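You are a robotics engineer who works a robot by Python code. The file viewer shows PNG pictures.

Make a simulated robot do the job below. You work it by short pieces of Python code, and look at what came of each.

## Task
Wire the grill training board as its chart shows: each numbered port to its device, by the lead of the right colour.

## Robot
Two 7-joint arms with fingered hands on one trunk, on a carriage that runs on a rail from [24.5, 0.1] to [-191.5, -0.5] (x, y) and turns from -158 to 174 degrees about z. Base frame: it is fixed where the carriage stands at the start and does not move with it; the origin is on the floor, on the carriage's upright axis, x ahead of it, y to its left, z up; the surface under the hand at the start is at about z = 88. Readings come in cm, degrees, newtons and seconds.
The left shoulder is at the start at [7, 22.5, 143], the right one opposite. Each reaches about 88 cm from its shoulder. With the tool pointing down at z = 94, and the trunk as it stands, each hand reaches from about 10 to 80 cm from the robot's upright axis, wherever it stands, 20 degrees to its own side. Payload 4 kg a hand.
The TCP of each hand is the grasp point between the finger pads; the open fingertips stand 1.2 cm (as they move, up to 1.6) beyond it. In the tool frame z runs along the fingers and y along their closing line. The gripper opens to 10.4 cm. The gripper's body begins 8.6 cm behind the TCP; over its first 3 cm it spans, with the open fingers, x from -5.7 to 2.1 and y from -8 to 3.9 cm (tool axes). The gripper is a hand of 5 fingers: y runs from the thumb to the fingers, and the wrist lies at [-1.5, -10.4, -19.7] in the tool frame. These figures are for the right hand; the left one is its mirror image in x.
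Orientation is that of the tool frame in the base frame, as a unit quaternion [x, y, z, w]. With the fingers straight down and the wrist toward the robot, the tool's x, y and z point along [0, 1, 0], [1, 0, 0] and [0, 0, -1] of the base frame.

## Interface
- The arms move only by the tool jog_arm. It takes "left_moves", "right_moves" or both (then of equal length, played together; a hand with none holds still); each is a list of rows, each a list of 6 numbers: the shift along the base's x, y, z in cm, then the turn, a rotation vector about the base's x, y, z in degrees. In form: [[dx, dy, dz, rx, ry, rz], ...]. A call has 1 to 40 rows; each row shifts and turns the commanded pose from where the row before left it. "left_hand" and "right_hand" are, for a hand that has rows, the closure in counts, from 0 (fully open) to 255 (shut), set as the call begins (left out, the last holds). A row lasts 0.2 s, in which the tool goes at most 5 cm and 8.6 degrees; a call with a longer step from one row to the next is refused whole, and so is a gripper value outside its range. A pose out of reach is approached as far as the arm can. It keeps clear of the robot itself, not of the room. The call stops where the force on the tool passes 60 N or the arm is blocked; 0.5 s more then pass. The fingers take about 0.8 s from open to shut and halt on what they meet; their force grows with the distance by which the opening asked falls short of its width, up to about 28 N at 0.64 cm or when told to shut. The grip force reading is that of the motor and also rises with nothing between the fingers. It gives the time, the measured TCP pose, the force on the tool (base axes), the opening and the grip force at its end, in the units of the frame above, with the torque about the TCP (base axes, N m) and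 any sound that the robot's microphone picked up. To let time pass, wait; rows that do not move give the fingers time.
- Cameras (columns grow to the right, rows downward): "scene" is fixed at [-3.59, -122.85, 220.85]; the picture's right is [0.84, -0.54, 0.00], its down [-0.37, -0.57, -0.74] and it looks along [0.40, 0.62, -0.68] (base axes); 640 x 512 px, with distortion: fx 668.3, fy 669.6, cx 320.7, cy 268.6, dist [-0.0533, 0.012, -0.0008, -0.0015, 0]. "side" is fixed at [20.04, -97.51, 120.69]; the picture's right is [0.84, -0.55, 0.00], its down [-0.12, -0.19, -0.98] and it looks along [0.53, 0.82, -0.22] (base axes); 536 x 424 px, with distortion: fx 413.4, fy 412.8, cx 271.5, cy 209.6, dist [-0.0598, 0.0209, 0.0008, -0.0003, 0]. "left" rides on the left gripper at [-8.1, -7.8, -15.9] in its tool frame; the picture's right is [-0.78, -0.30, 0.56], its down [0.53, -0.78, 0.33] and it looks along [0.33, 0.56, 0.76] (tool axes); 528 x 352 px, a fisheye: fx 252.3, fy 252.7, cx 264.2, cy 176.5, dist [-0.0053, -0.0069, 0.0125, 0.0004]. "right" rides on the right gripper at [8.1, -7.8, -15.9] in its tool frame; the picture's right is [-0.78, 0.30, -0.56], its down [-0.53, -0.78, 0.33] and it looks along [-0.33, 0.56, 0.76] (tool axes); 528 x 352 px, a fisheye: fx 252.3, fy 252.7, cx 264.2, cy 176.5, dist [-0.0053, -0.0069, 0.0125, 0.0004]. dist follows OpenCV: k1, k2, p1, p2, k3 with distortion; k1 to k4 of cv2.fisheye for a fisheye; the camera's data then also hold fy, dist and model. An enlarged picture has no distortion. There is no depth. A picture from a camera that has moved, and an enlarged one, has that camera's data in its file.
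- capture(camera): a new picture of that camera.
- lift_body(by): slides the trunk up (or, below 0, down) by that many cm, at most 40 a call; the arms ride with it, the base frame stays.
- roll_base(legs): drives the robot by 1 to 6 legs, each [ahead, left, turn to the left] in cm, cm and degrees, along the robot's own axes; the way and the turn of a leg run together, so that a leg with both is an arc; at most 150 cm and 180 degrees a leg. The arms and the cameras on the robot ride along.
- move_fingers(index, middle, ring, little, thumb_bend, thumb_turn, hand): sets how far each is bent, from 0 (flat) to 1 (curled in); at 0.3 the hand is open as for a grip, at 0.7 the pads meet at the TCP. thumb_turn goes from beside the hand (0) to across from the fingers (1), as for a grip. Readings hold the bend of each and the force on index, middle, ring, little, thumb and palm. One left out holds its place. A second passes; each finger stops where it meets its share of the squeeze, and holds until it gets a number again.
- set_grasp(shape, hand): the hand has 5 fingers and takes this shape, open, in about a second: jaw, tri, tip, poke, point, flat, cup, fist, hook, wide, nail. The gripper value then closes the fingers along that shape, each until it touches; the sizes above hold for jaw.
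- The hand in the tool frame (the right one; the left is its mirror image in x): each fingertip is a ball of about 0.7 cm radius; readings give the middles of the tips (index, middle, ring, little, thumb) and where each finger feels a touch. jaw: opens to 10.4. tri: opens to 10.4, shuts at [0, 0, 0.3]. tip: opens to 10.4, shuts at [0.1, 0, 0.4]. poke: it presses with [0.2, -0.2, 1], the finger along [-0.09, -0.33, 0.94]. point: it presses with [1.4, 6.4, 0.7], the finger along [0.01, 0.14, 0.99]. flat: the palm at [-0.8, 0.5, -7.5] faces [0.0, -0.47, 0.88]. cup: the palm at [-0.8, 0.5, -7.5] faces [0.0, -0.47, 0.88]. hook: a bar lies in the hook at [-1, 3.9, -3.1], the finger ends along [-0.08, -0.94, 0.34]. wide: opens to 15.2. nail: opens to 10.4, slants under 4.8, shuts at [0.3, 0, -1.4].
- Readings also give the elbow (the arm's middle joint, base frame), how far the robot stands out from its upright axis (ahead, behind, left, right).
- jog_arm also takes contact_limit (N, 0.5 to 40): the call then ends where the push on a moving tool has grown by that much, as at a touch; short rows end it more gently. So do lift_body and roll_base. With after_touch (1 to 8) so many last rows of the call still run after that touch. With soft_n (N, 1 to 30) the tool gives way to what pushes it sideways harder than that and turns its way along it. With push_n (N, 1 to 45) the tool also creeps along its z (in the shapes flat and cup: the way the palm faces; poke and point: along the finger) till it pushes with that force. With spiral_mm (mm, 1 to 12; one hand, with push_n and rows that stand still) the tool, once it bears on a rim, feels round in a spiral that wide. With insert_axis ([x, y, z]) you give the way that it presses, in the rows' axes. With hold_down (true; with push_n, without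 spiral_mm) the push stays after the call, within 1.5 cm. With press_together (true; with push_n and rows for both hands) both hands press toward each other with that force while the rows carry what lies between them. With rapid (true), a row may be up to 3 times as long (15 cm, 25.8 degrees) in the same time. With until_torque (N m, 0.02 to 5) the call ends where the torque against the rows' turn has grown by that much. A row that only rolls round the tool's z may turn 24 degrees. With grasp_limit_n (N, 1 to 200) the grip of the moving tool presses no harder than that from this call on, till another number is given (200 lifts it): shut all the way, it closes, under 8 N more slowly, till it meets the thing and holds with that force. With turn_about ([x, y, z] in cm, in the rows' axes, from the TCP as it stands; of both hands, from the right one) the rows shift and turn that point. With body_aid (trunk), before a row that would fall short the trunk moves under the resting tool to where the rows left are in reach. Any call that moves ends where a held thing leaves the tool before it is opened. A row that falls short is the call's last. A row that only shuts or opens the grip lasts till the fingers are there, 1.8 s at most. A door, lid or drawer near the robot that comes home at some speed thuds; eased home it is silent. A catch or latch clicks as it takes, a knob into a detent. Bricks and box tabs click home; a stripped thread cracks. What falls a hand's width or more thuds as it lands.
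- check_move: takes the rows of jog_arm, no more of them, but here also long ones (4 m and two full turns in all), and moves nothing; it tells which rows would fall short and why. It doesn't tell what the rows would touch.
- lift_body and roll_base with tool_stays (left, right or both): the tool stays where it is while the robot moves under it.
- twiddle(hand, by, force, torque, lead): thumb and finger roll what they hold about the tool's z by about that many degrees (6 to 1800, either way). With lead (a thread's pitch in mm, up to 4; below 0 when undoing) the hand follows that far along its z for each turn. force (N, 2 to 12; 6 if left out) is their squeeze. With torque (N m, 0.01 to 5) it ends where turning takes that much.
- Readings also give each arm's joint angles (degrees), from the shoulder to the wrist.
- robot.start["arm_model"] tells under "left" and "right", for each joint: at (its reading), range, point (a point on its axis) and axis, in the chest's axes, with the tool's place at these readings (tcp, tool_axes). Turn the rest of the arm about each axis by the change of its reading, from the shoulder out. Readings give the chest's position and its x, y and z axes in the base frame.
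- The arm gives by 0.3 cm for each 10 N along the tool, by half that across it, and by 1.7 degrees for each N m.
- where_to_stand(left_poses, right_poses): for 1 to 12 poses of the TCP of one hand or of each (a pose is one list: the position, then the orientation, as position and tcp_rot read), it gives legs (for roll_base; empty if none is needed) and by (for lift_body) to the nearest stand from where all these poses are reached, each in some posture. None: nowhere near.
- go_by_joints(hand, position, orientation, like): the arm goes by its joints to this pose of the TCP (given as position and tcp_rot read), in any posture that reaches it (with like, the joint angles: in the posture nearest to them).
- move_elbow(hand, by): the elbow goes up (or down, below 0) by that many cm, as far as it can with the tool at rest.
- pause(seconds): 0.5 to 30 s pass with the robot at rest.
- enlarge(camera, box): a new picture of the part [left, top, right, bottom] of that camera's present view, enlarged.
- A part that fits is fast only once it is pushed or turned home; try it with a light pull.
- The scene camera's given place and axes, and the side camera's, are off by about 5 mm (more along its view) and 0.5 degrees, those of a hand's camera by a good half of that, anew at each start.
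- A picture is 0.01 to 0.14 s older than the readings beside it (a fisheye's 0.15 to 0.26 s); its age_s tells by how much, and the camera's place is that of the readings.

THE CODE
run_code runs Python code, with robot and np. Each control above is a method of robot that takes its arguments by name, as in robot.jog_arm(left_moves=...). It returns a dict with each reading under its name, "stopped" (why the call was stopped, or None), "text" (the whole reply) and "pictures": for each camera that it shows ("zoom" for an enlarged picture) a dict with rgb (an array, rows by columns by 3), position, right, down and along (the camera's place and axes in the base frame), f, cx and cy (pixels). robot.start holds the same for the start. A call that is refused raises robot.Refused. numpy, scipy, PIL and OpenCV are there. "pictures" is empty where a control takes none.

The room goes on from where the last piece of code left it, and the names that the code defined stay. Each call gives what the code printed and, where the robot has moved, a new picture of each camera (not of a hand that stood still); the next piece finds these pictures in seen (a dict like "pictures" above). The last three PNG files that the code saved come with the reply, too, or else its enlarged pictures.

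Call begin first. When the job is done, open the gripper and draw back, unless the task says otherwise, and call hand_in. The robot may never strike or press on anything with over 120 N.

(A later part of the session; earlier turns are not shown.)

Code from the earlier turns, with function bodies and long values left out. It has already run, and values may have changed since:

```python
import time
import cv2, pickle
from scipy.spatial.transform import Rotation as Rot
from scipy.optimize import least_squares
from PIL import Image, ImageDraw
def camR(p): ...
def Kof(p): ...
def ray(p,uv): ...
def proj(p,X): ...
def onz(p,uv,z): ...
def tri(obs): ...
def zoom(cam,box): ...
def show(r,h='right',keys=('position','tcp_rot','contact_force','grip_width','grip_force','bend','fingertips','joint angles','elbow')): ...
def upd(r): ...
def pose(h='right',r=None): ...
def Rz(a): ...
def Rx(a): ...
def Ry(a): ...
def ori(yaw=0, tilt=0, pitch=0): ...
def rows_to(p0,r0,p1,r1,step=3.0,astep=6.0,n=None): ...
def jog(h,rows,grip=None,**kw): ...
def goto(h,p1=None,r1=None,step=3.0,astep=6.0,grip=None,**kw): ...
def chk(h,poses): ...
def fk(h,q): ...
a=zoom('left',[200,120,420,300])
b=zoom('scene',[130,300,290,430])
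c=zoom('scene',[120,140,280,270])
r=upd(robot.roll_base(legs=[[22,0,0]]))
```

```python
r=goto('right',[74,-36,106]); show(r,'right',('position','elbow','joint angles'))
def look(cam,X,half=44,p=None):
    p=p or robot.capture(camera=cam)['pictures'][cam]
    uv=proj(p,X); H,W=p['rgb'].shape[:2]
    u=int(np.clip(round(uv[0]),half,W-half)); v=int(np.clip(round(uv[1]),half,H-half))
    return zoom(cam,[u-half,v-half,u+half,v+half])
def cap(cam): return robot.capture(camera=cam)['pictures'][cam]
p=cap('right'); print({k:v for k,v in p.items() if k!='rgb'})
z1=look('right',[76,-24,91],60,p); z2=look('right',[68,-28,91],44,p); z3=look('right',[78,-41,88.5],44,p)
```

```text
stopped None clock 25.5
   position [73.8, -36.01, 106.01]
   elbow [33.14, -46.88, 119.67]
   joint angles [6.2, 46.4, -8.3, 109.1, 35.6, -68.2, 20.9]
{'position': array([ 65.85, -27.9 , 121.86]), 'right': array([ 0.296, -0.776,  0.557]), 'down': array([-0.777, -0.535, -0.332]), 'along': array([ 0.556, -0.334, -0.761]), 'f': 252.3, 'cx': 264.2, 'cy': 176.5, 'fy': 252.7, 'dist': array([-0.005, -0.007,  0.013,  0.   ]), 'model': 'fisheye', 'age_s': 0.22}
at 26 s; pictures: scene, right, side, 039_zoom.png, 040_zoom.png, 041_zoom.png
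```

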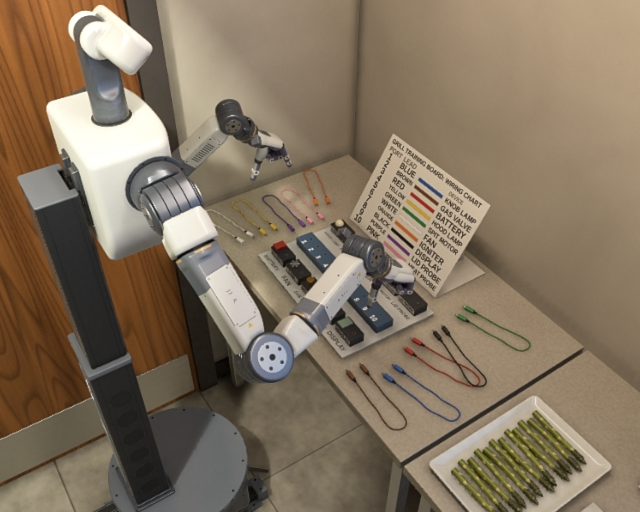

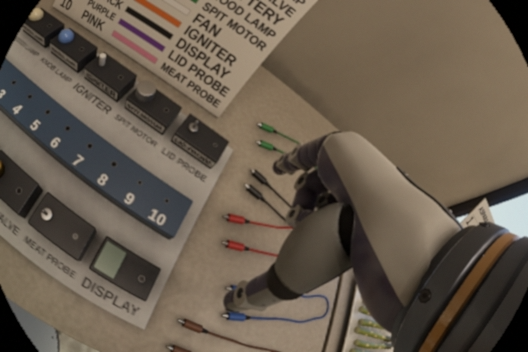

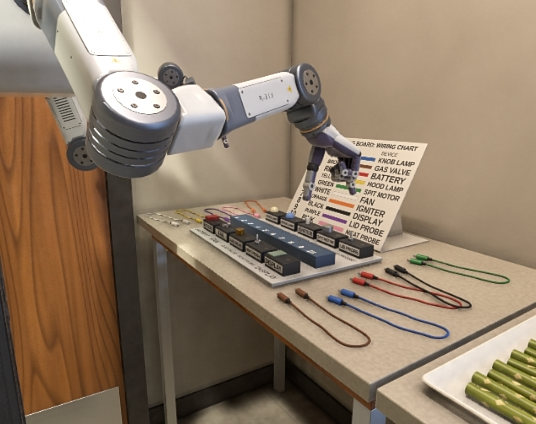

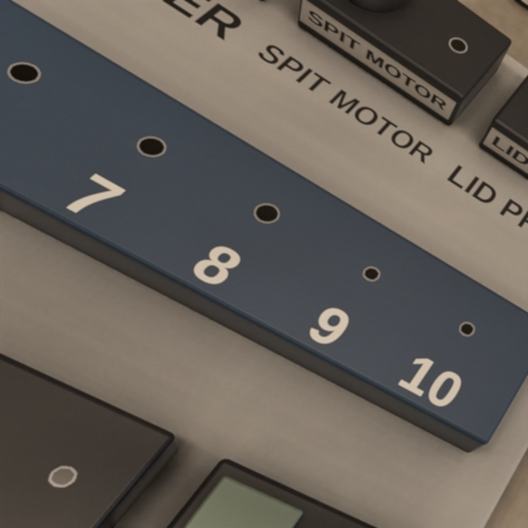

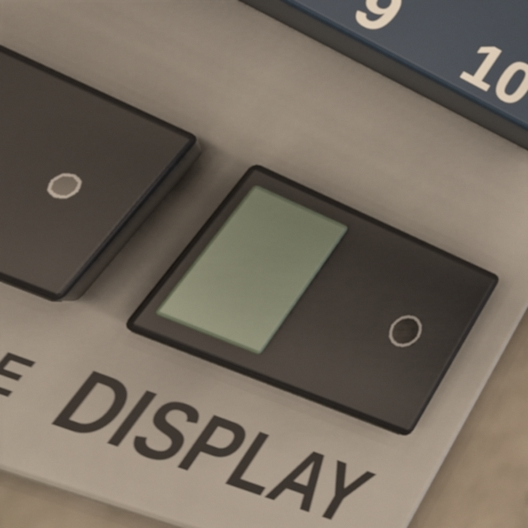

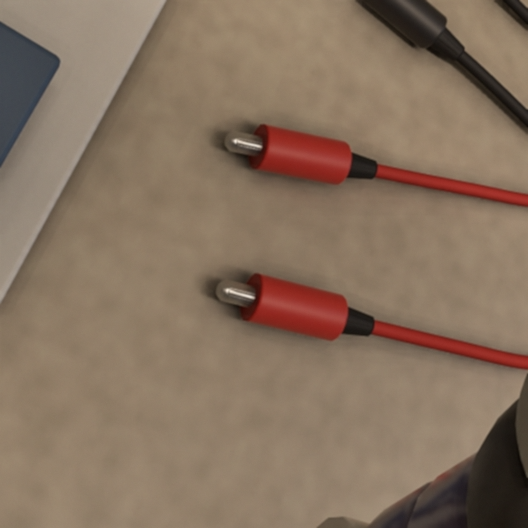

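```python
def ortho(p,c,z,size,res=0.05,grid=None):
    # top-down: up=+x, left=+y
    sx,sy=(size,size) if np.isscalar(size) else size
    nx,ny=int(sx/res),int(sy/res)
    xs=c[0]+sx/2-(np.arange(nx)+.5)*res; ys=c[1]+sy/2-(np.arange(ny)+.5)*res
    Y,X=np.meshgrid(ys,xs); P=np.c_[X.ravel(),Y.ravel(),np.full(X.size,z)]
    if 'dist' in p and p['model']!='fisheye':
        cc=(P-p['position'])@camR(p).T; x=cc[:,0]/cc[:,2];y=cc[:,1]/cc[:,2];r2=x*x+y*y;k=p['dist']
        f=1+k[0]*r2+k[1]*r2*r2
        uv=np.c_[(x*f+2*k[2]*x*y+k[3]*(r2+2*x*x))*p['f']+p['cx'],(y*f+k[2]*(r2+2*y*y)+2*k[3]*x*y)*p['fy']+p['cy']]
    else: uv=proj(p,P)
    uv=uv.reshape(nx,ny,2).astype(np.float32)
    im=cv2.remap(np.ascontiguousarray(p['rgb']),uv[...,0],uv[...,1],cv2.INTER_CUBIC)
    if grid:
        ov=im.copy()
        for x in np.arange(np.ceil(xs[-1]/grid)*grid,xs[0],grid):
            i=int(round((xs[0]-x)/res)); cv2.line(ov,(0,i),(ny,i),(0,255,255),1); cv2.putText(im,'%g'%x,(1,i-2),0,0.4,(255,255,0),1); cv2.putText(ov,'%g'%x,(1,i-2),0,0.4,(255,255,0),1)
        for y in np.arange(np.ceil(ys[-1]/grid)*grid,ys[0],grid):
            j=int(round((ys[0]-y)/res)); cv2.line(ov,(j,0),(j,nx),(0,255,255),1); cv2.putText(im,'%g'%y,(j+2,11),0,0.4,(255,255,0),1); cv2.putText(ov,'%g'%y,(j+2,11),0,0.4,(255,255,0),1)
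        im=cv2.addWeighted(im,0.75,ov,0.25,0)
    return im
def save(name,*ims,v=False):
    if v:
        W=max(i.shape[1] for i in ims); ims=[np.pad(i,((0,0),(0,W-i.shape[1]),(0,0))) for i in ims]; im=np.vstack(ims)
    else:
        H=max(i.shape[0] for i in ims); ims=[np.pad(i,((0,H-i.shape[0]),(0,0),(0,0))) for i in ims]; im=np.hstack(ims)
    Image.fromarray(im).save(name)
zl1=look('left',[77,-3,91],110); zr1=look('right',[77,-22,91],110)
save('a.png',ortho(zl1,(77,-3),91.3,(30,30),0.04,2),ortho(zr1,(77,-22),91.3,(30,30),0.04,2))
```

```text
at 28 s; pictures: a.png
```

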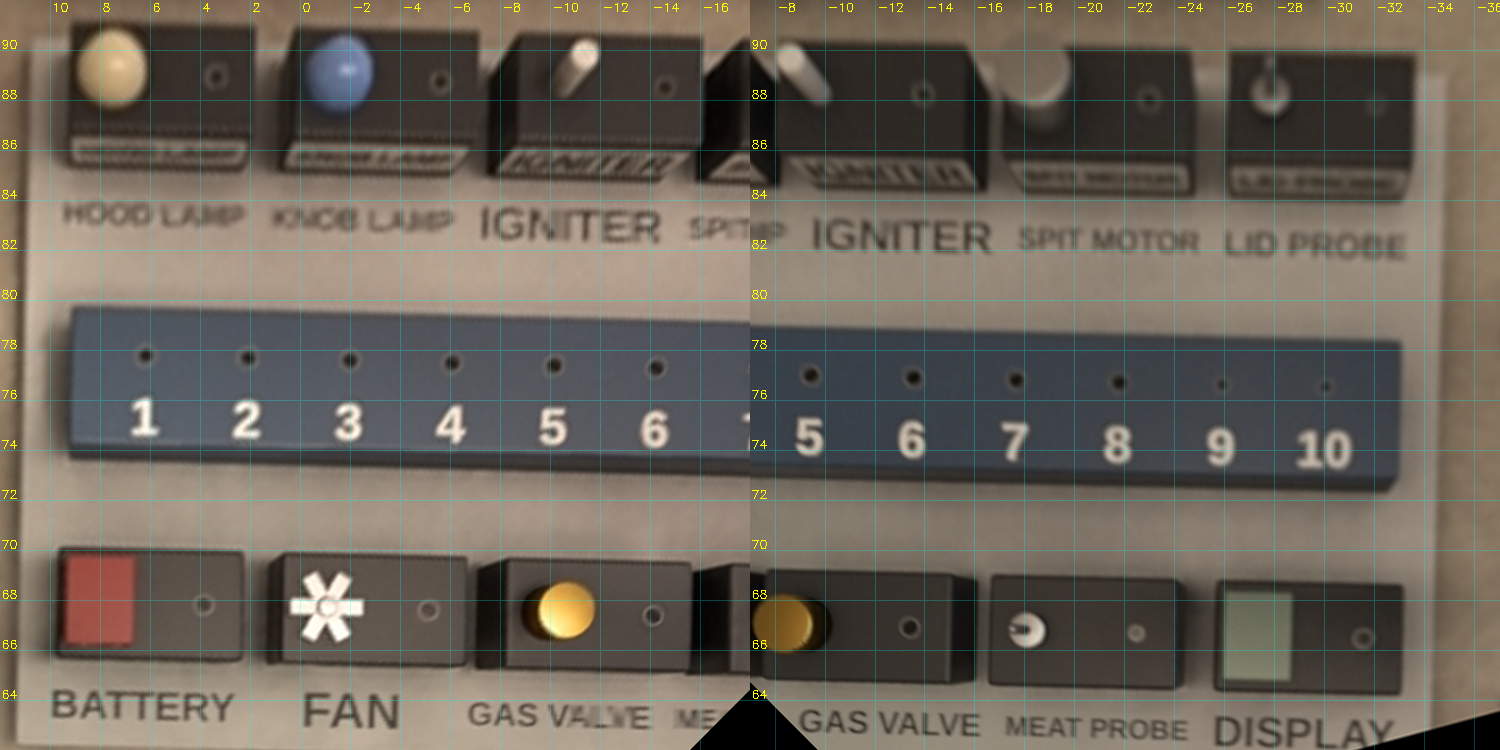

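```python
FR=['battery','fan','gas','meat','display']; BK=['hood','knob','igniter','spit','lid']
SK={}
for i in range(10): SK[i+1]=np.array([77.55-0.125*i,6.3-4.0*i,91.8])
for i,n in enumerate(FR): SK[n]=np.array([67.7-0.29*i,3.9-8.8*i,91.8])
for i,n in enumerate(BK): SK[n]=np.array([88.5-0.29*i,3.4-8.8*i,91.8])
SMALL={9,10,'meat','lid'}
def ring(p,c,small=False,size=3.0,res=0.02):
    im=ortho(p,c,c[2],size,res); g=cv2.cvtColor(im,cv2.COLOR_RGB2GRAY).astype(np.float32)
    rr=0.27 if small else 0.37
    n=int((rr+0.2)/res); yy,xx=np.mgrid[-n:n+1,-n:n+1]*res; d=np.hypot(xx,yy)
    T=np.exp(-((d-rr)/0.04)**2)-0.5*np.exp(-((d-rr+0.09)/0.04)**2)-0.5*np.exp(-((d-rr-0.09)/0.04)**2)
    m=cv2.matchTemplate(g,T.astype(np.float32),cv2.TM_CCOEFF_NORMED)
    _,s,_,(j,i)=cv2.minMaxLoc(m)
    di=dj=0
    if 0<i<m.shape[0]-1 and 0<j<m.shape[1]-1:
        di=0.5*(m[i-1,j]-m[i+1,j])/(m[i-1,j]-2*m[i,j]+m[i+1,j]); dj=0.5*(m[i,j-1]-m[i,j+1])/(m[i,j-1]-2*m[i,j]+m[i,j+1])
    X=np.array([c[0]+size/2-(i+di+n+.5)*res,c[1]+size/2-(j+dj+n+.5)*res,c[2]])
    cv2.circle(im,(int(round(j+n)),int(round(i+n))),int(rr/res)+6,(0,255,0),1)
    return X,s,im
OBS=[]; VIEWS=[]
def survey(cam,names=None,maxd=48):
    p=cap(cam); H,W=p['rgb'].shape[:2]; tiles=[]; vi=len(VIEWS)
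    VIEWS.append(dict(cam=cam,p={k:v for k,v in p.items() if k!='rgb'},tcp=pose(cam) if cam in('left','right') else None))
    for n in (names or SK):
        c=SK[n]; uv=proj(p,c)
        if not(25<uv[0]<W-25 and 25<uv[1]<H-25): continue
        if cam in('left','right') and (np.linalg.norm(c-p['position'])>maxd or np.hypot(uv[0]-264,uv[1]-176)>235): continue
        z=look(cam,c,44 if cam in('left','right') else 40,p); X,s,im=ring(z,c,n in SMALL)
        d=(X-z['position'])@camR(z).T; d/=np.linalg.norm(d)
        OBS.append(dict(v=vi,n=n,d=d,s=s,X=X))
        cv2.putText(im,'%s %.2f'%(n,s),(2,12),0,0.45,(255,255,0),1); tiles.append(im)
    while len(tiles)%10: tiles.append(np.zeros((150,150,3),np.uint8))
    return np.vstack([np.hstack(tiles[i:i+10]) for i in range(0,len(tiles),10)])
t0=time.time()
save('a.png',survey('right'),survey('left'),v=True); print(time.time()-t0)
for o in OBS: print(o['v'],o['n'],o['X'],round(o['s'],2))
```

```text
43.251551151275635
0 5 [76.791 -9.764 91.8  ] 0.63
0 6 [ 76.699 -13.813  91.8  ] 0.65
0 7 [ 76.601 -17.868  91.8  ] 0.65
0 8 [ 76.505 -21.916  91.8  ] 0.66
0 9 [ 76.412 -25.961  91.8  ] 0.72
0 10 [ 76.314 -30.034  91.8  ] 0.74
0 meat [ 66.644 -22.576  91.8  ] 0.68
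0 display [ 66.421 -31.517  91.8  ] 0.85
0 knob [88.02  -5.311 91.8  ] 0.67
0 igniter [ 87.822 -14.204  91.8  ] 0.76
0 spit [ 87.625 -23.111  91.8  ] 0.82
0 lid [ 87.434 -32.033  91.8  ] 0.85
1 1 [77.521  6.199 91.8  ] 0.68
1 2 [77.427  2.175 91.8  ] 0.68
1 3 [77.344 -1.848 91.8  ] 0.67
1 4 [77.241 -5.872 91.8  ] 0.67
1 5 [77.149 -9.896 91.8  ] 0.62
1 6 [ 77.076 -13.925  91.8  ] 0.31
1 battery [67.711  3.914 91.8  ] 0.84
1 fan [67.506 -4.945 91.8  ] 0.84
1 hood [88.509  3.425 91.8  ] 0.82
1 knob [88.298 -5.42  91.8  ] 0.78
at 33 s; pictures: a.png
```

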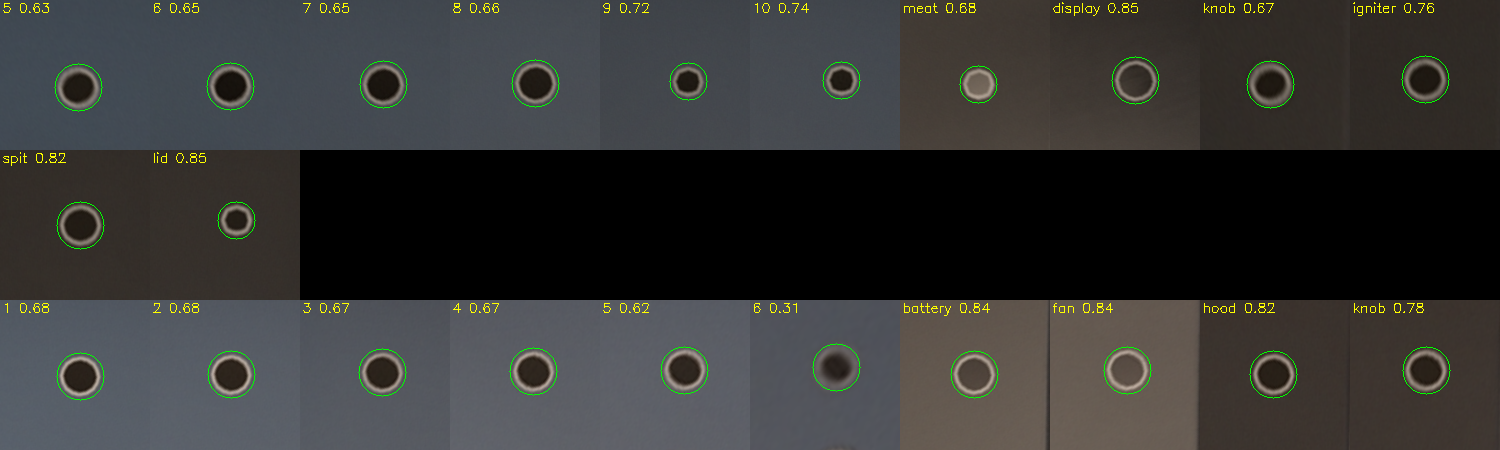

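```python
c=chk('right',[([76,-25,104],ori(0,45)),([76,-8,104],ori(0,45)),([76,-15,104],ori(-45,45)),([76,-25,104],ori(45,0)),([72,-20,104],ori(0,-25))]); print(c['text'])
tiles=[]
for P,O,names in [([76,-25,104],ori(0,45),[4,7,10,'gas','display','igniter','lid']),([76,-8,104],ori(0,45),[1,3,6,'battery','fan','gas','hood','igniter'])]:
    r=goto('right',P,O); show(r,'right',('position','elbow','joint angles'))
    tiles.append(survey('right',names))
save('a.png',*tiles,v=True)
```

```text
every row is in reach
right fingertips at the last pose, as now bent (base frame): [[77.9, -20.1, 103.7], [71.8, -18.9, 108.6], [71.4, -20.0, 110.0], [71.3, -20.8, 111.1], [66.1, -20.1, 103.8]]
stopped None clock 37.2
   position [76.06, -24.98, 104.01]
   elbow [33.84, -40.9, 114.62]
   joint angles [5.8, 32.8, -2.3, 92.6, 72.8, -55.9, 9.0]
stopped None clock 39.6
   position [76.0, -7.99, 104.25]
   elbow [35.51, -31.93, 111.1]
   joint angles [8.4, 17.5, -15.2, 101.2, 44.8, -54.1, 28.7]
at 40 s; pictures: scene, right, side, a.png
```

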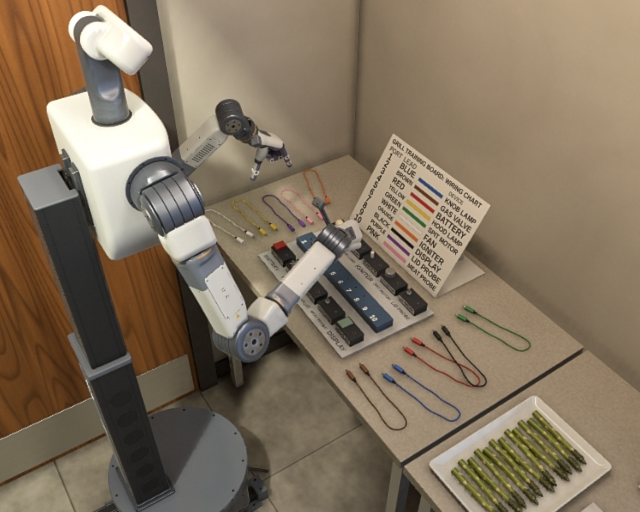

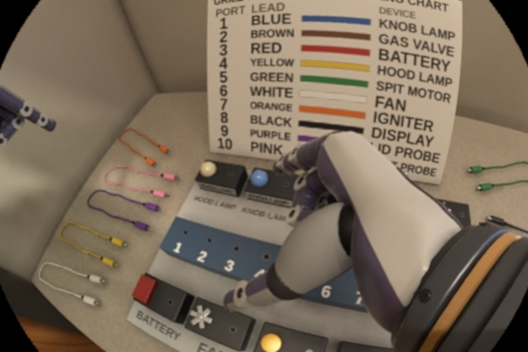

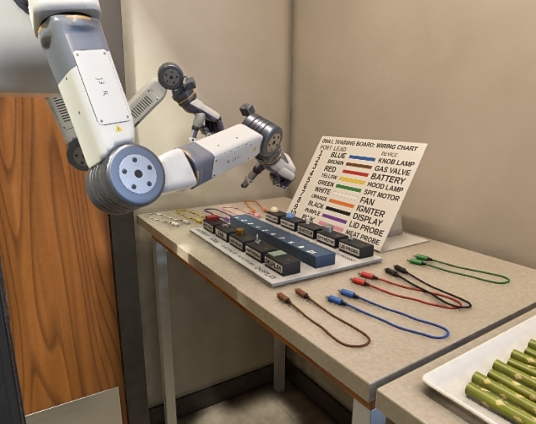

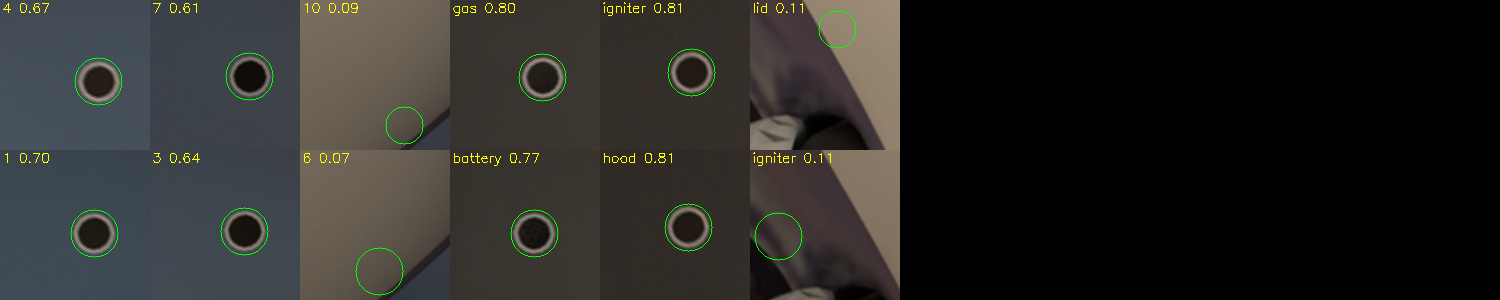

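```python
HM=np.zeros((352,528),np.uint8)
cv2.fillPoly(HM,[np.array([(215,315),(225,280),(275,240),(285,200),(268,165),(300,135),(345,122),(400,160),(470,215),(528,215),(528,352),(385,352),(345,280),(290,310),(240,325)])],1)
def vis(cam,names,p=None):
    p=p or cap(cam); out=[]
    for n in names:
        u,v=proj(p,SK[n])
        if not(25<u<503 and 25<v<327) or np.hypot(u-264,v-176)>225 or np.linalg.norm(SK[n]-p['position'])>48: continue
        if HM[int(v),int(u) if cam=='right' else 527-int(u)]: continue
        out.append(n)
    return out
PICK=[1,3,5,7,10,'battery','gas','display','hood','igniter','lid']
tiles=[]
for P,O in [([76,-18,106],ori(-45,35)),([76,-25,104],ori(40,0)),([72,-22,104],ori(0,-30)),([74,-28,106],ori(-45,0)),([76,-30,104],ori(60,30))]:
    c=chk('right',[(P,O)]); 
    if 'every row' not in c['text']: print(c['text']); continue
    r=goto('right',P,O); show(r,'right',('position','elbow','joint angles'))
    tiles.append(survey('right',vis('right',PICK)))
save('a.png',*tiles,v=True)
```

```text
goto residual [ 0.11 -0.17 -0.35] 0.3
stopped None clock 44.4
   position [76.11, -18.17, 105.65]
   elbow [31.07, -29.83, 110.2]
   joint angles [1.1, 13.6, -14.9, 116.7, -8.3, -69.7, 77.5]
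stopped None clock 48.9
   position [75.84, -25.06, 104.06]
   elbow [40.52, -47.8, 123.38]
   joint angles [26.8, 49.9, -36.8, 99.5, 62.0, -56.3, -12.0]
stopped None clock 52.7
   position [72.09, -21.95, 104.03]
   elbow [42.72, -38.41, 116.45]
   joint angles [25.3, 30.9, -50.3, 112.2, -7.2, -98.2, 36.7]
stopped None clock 56.0
   position [73.96, -27.86, 105.97]
   elbow [39.52, -37.14, 114.11]
   joint angles [17.4, 26.8, -23.9, 111.4, -2.7, -102.0, 67.0]
stopped None clock 61.0
   position [76.04, -30.01, 104.12]
   elbow [48.41, -41.08, 122.54]
   joint angles [40.1, 34.5, -22.5, 54.4, 86.3, -94.8, -52.8]
at 62 s; pictures: scene, right, side, a.png
```

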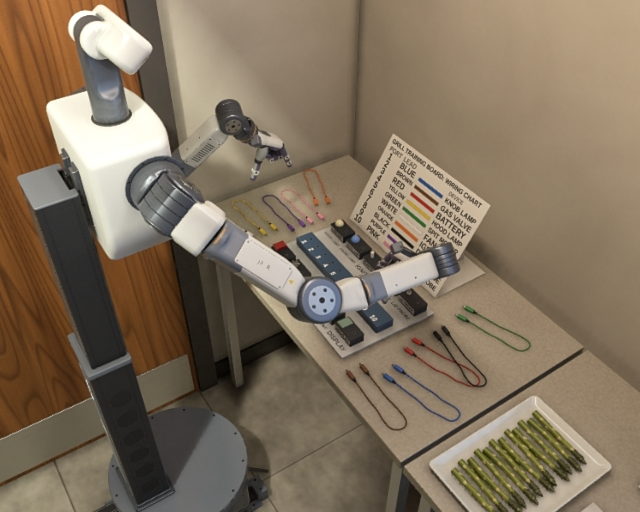

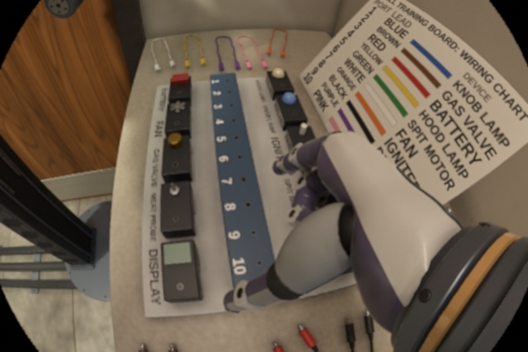

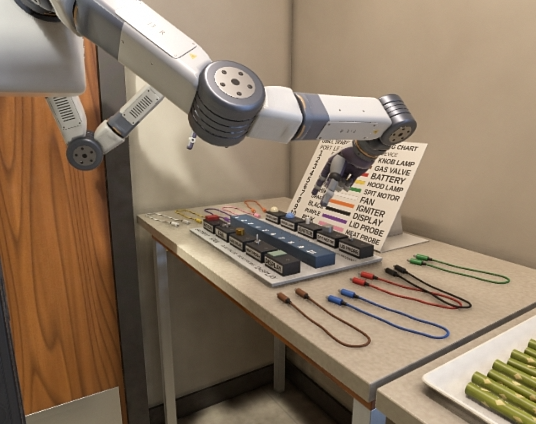

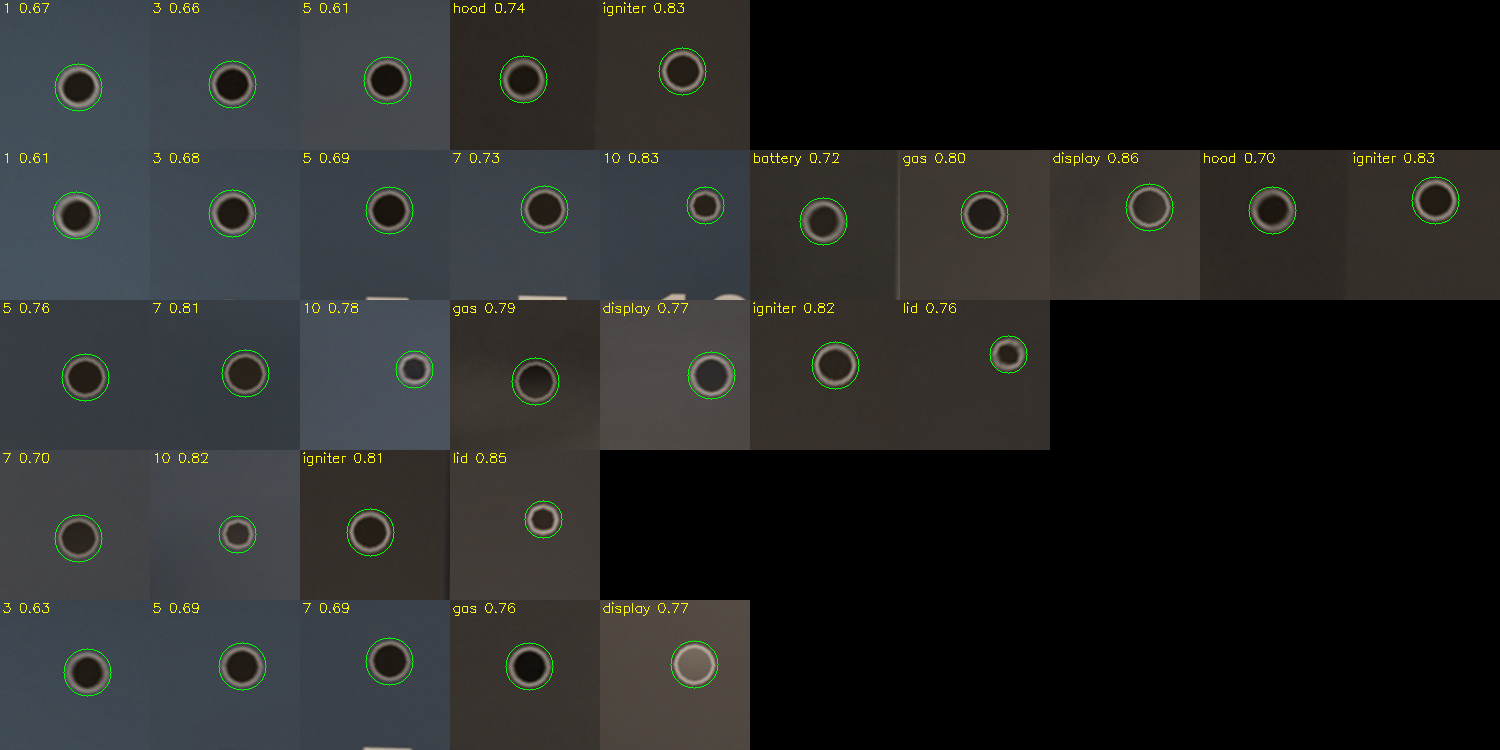

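```python
r=goto('right',[72,-52,108],ori(20,0)); show(r,'right',('position','elbow','joint angles'))
tiles=[survey('right',vis('right',PICK))]
tiles.append(survey('scene',[1,4,7,10,'battery','gas','display','hood','igniter','lid']))
for P,O in [([74,8,108],ori(0,-35)),([72,-2,108],ori(-35,0)),([72,8,108],ori(-10,20))]:
    c=chk('left',[(P,O)]); 
    if 'every row' not in c['text']: print(c['text']); continue
    r=goto('left',P,O,step=2,astep=4); show(r,'left',('position','elbow','joint angles')); print(r['stands out'])
    tiles.append(survey('left',vis('left',PICK)))
    if r['stands out'][2]>40: break
save('a.png',*tiles,v=True)
```

```text
stopped None clock 66.1
   position [71.95, -51.94, 107.98]
   elbow [31.12, -51.86, 126.21]
   joint angles [0.6, 59.8, 6.2, 86.9, 76.7, -61.2, -29.6]
stopped None clock 70.4
   position [73.85, 7.89, 108.22]
   elbow [35.5, 28.88, 110.14]
   joint angles [8.2, 11.8, -12.7, 113.0, 30.3, -70.8, 31.5]
[58.8, 235.3, 35.2, 62.2]
stopped None clock 74.5
   position [72.11, -2.19, 107.92]
   elbow [46.63, 28.63, 114.55]
   joint angles [29.6, 12.2, -45.3, 107.1, 20.6, -82.0, 17.6]
[56.7, 235.3, 35.3, 62.1]
stopped None clock 77.7
   position [72.09, 8.2, 107.95]
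   elbow [45.83, 29.88, 114.52]
   joint angles [28.2, 15.1, -50.1, 112.6, -5.7, -100.5, 31.0]
[57.0, 235.3, 37.0, 62.1]
at 79 s; pictures: scene, right, left, side, a.png
```

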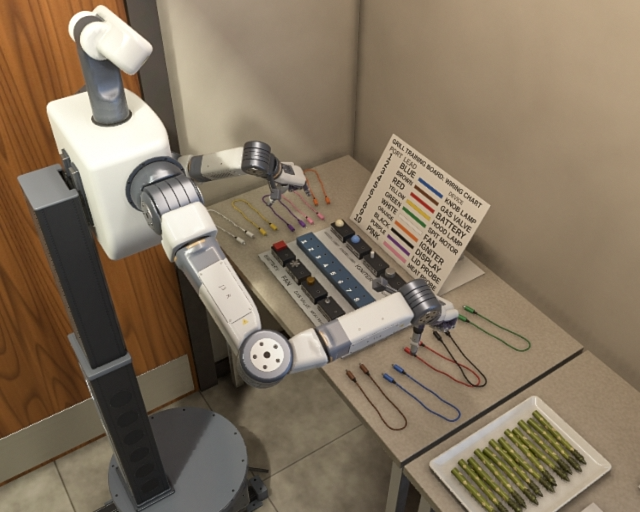

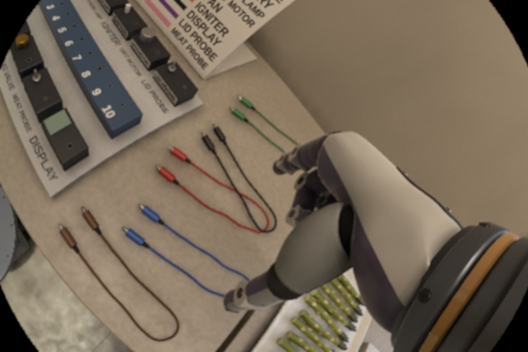

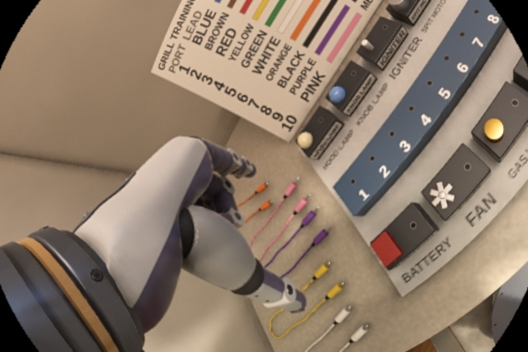

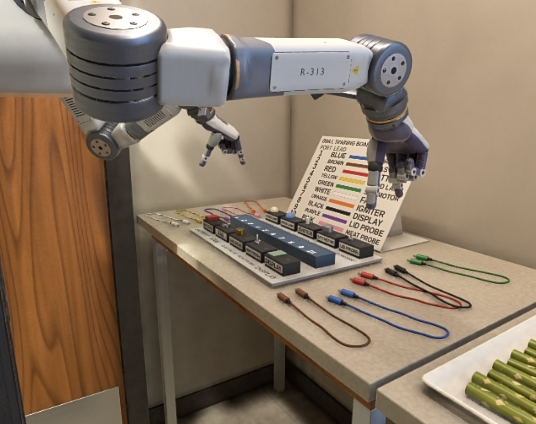

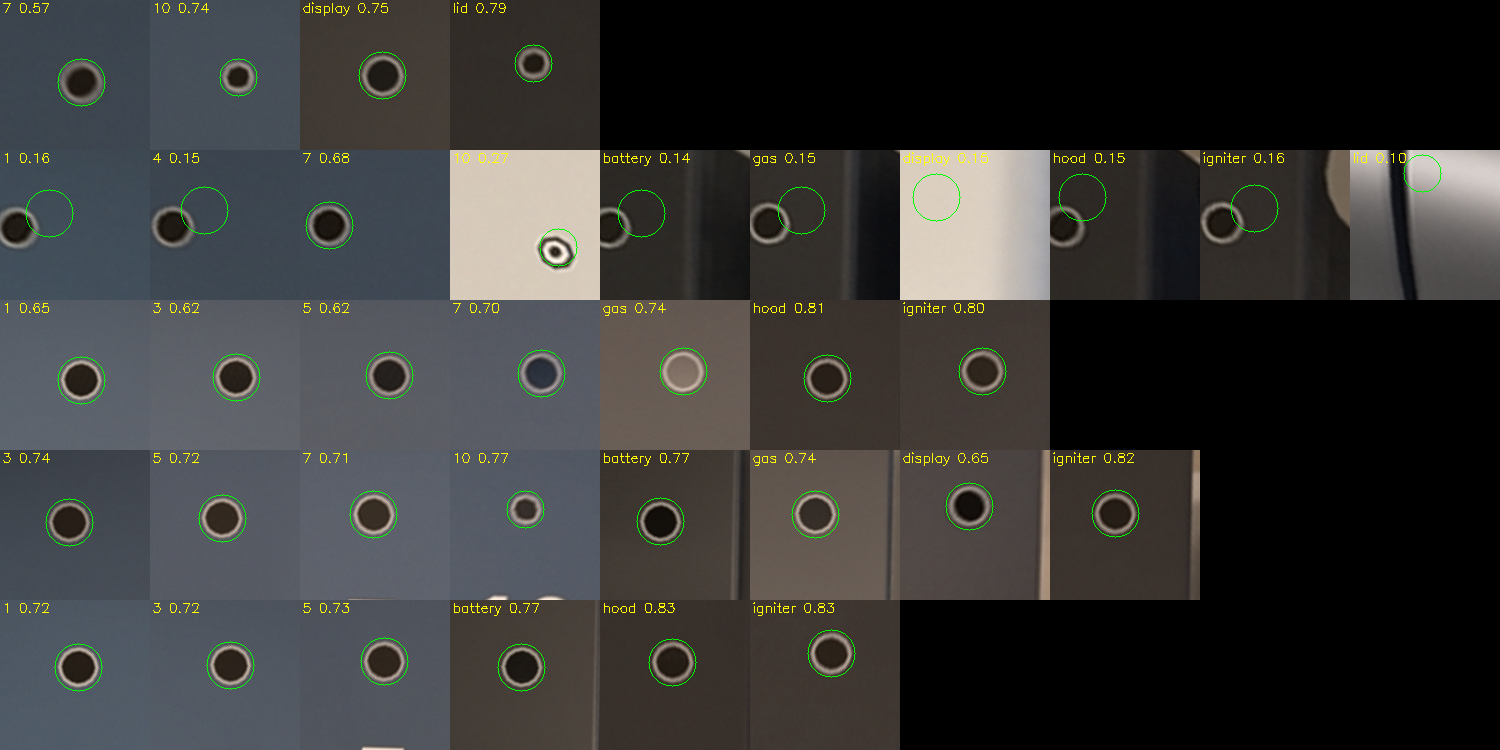

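```python
names=list(SK)
good=[o for o in OBS if o['s']>0.55 and VIEWS[o['v']]['cam'] in('left','right')]
vs=sorted(set(o['v'] for o in good))
def orthon(M):
    U,_,Vt=np.linalg.svd(M); return U@Vt
def board(b):
    x0,y0,z,yaw,pp,dp,fx,fy,bx,by=b; c,s=np.cos(np.radians(yaw)),np.sin(np.radians(yaw)); out={}
    def T(u,v): return np.array([x0+c*u-s*v,y0+s*u+c*v,z])
    for i in range(10): out[i+1]=T(0,-pp*i)
    for i,n in enumerate(FR): out[n]=T(fx,fy-dp*i)
    for i,n in enumerate(BK): out[n]=T(bx,by-dp*i)
    return out
def unpack(x):
    return board(x[:10]),{'right':x[10:16],'left':x[16:22]},{v:x[22+6*i:28+6*i] for i,v in enumerate(vs)}
def res(x,sp=0.1,sa=0.1):
    B,C,V=unpack(x); out=[]; cams={}
    for v in vs:
        p=VIEWS[v]['p']; c=C[VIEWS[v]['cam']]; R=orthon(camR(p))
        pos=p['position']+c[:3]@R+V[v][:3]
        R2=Rot.from_rotvec(np.radians(c[3:])).as_matrix()@R@Rot.from_rotvec(np.radians(V[v][3:])).as_matrix().T
        cams[v]=(pos,R2)
    for o in good:
        pos,R2=cams[o['v']]; d=R2@(B[o['n']]-pos); d/=np.linalg.norm(d)
        out+=list((d-o['d'])/0.0004)
    for v in vs: out+=list(V[v][:3]/sp)+list(V[v][3:]/sa)
    for c in C.values(): out+=list(c[:3]/0.3)+list(c[3:]/0.3)
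    return np.array(out)
x0=np.r_[77.5,6.2,91.8,-1.4,4.03,8.85,-9.75,-2.5,11.05,-2.5,np.zeros(12+6*len(vs))]
sol=least_squares(res,x0); B,C,V=unpack(sol.x)
cov=np.linalg.inv(sol.jac.T@sol.jac); sd=np.sqrt(np.diag(cov))
print(sol.x[:10],sd[:10]); print(C,sd[10:22])
print('rms',np.sqrt(np.mean(sol.fun[:3*len(good)]**2)))
for v in vs:
    p=VIEWS[v]['p']; tp,tr=VIEWS[v]['tcp']
    print(v,VIEWS[v]['cam'],V[v],' cam in tool',tr.inv().apply(p['position']-tp))
```

```text
[77.623  6.094 92.02  -1.685  4.005  8.811 -9.713 -2.505 11.03  -2.51 ] [0.074 0.082 0.093 0.08  0.01  0.022 0.025 0.01  0.028 0.01 ]
{'right': array([-0.101, -0.161,  0.309, -0.023,  0.026, -0.355]), 'left': array([ 0.024, -0.11 ,  0.001, -0.231, -0.016, -0.235])} [0.061 0.067 0.079 0.061 0.059 0.071 0.091 0.089 0.094 0.081 0.081 0.083]
rms 0.5793712494278573
0 right [ 0.048 -0.043  0.013 -0.038 -0.052 -0.031]  cam in tool [  8.115  -7.875 -15.88 ]
1 left [-0.002  0.002  0.019  0.01  -0.058 -0.008]  cam in tool [ -8.05  -7.89 -16.05]
2 right [-0.03   0.05   0.044  0.109  0.056 -0.014]  cam in tool [  7.992  -7.899 -15.873]
3 right [ 0.019 -0.003  0.032  0.025 -0.027  0.108]  cam in tool [  7.963  -7.97  -15.801]
4 right [-0.056  0.056 -0.047  0.021  0.09   0.035]  cam in tool [  7.981  -8.069 -16.035]
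5 right [-0.128  0.055  0.018 -0.093  0.024 -0.049]  cam in tool [  8.157  -7.644 -15.881]
6 right [ 0.066 -0.026 -0.053  0.04  -0.025 -0.032]  cam in tool [  8.128  -8.086 -16.009]
7 right [ 0.028 -0.011  0.032 -0.091 -0.01  -0.064]  cam in tool [  7.987  -8.046 -15.794]
8 right [ 0.079  0.01  -0.139  0.126 -0.06   0.104]  cam in tool [  8.371  -7.97  -15.775]
9 right [ 0.003 -0.028  0.078  0.058 -0.046 -0.034]  cam in tool [  8.113  -7.972 -15.819]
11 left [ 0.037 -0.034 -0.07   0.06   0.024 -0.01 ]  cam in tool [ -8.18   -7.981 -16.   ]
12 left [ 0.    -0.08   0.06  -0.091  0.051  0.008]  cam in tool [ -8.074  -7.974 -15.922]
13 left [-0.065  0.052  0.015  0.047  0.037 -0.026]  cam in tool [ -8.195  -7.865 -15.964]
at 79 s; pictures: none, as the robot has not moved
```

```python
SK=B; CAL=dict(C); CAL['scene']=np.zeros(6); CAL['side']=np.zeros(6)
def fix(p,cam):
    if p.get('fixed'): return p
    q=dict(p); c=CAL[cam]; R=orthon(camR(p)); q['position']=p['position']+c[:3]@R
    R2=Rot.from_rotvec(np.radians(c[3:])).as_matrix()@R
    q['right'],q['down'],q['along']=R2; q['fixed']=True; q['cam']=cam; return q
def cap(cam): return fix(robot.capture(camera=cam)['pictures'][cam],cam)
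def zoom(cam,box): return fix(robot.enlarge(camera=cam,box=[int(b) for b in box])['pictures']['zoom'],cam)
r=goto('right',[66,-60,112],ori(0,0))
FO={}
for cam in ['scene','side']:
    p=cap(cam); FO[cam]=[]; tiles=[]
    for n in [1,4,7,10,'battery','gas','display','hood','igniter','lid']:
        z=look(cam,SK[n],40,p); X,s,im=ring(z,SK[n],n in SMALL,size=5,res=0.02)
        d=(X-z['position'])@camR(z).T; FO[cam].append((n,d/np.linalg.norm(d),s)); print(cam,n,X-SK[n],round(s,2)); tiles.append(cv2.resize(im,(150,150)))
    FO[cam+'t']=np.hstack(tiles)
save('a.png',FO['scenet'],FO['sidet'],v=True)
save('b.png',ortho(fix(z3,'right'),(79,-40.5),88.7,(10,10),0.0125,1))
```

```text
scene 1 [-0.269  1.149  0.   ] 0.65
scene 4 [-0.27   1.058  0.   ] 0.68
scene 7 [-0.267  0.967  0.   ] 0.69
scene 10 [-0.656 -0.766  0.   ] 0.21
scene battery [-0.316  1.127  0.   ] 0.79
scene gas [-0.307  0.984  0.   ] 0.8
scene display [ 1.23  -0.083  0.   ] 0.19
scene hood [-0.263  1.165  0.   ] 0.74
scene igniter [-0.248  1.026  0.   ] 0.8
scene lid [-0.272  0.906  0.   ] 0.45
side 1 [-0.124 -1.175  0.   ] 0.36
side 4 [-0.267 -1.187  0.   ] 0.45
side 7 [-0.393 -1.148  0.   ] 0.54
side 10 [-0.515 -1.108  0.   ] 0.63
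side battery [ 0.013 -0.93   0.   ] 0.48
side gas [-0.161 -0.938  0.   ] 0.55
side display [-0.349 -0.918  0.   ] 0.69
side hood [-0.406 -1.451  0.   ] 0.38
side igniter [-0.623 -1.416  0.   ] 0.43
side lid [-0.812 -1.291  0.   ] 0.58
at 85 s; pictures: scene, right, side, a.png, b.png
```

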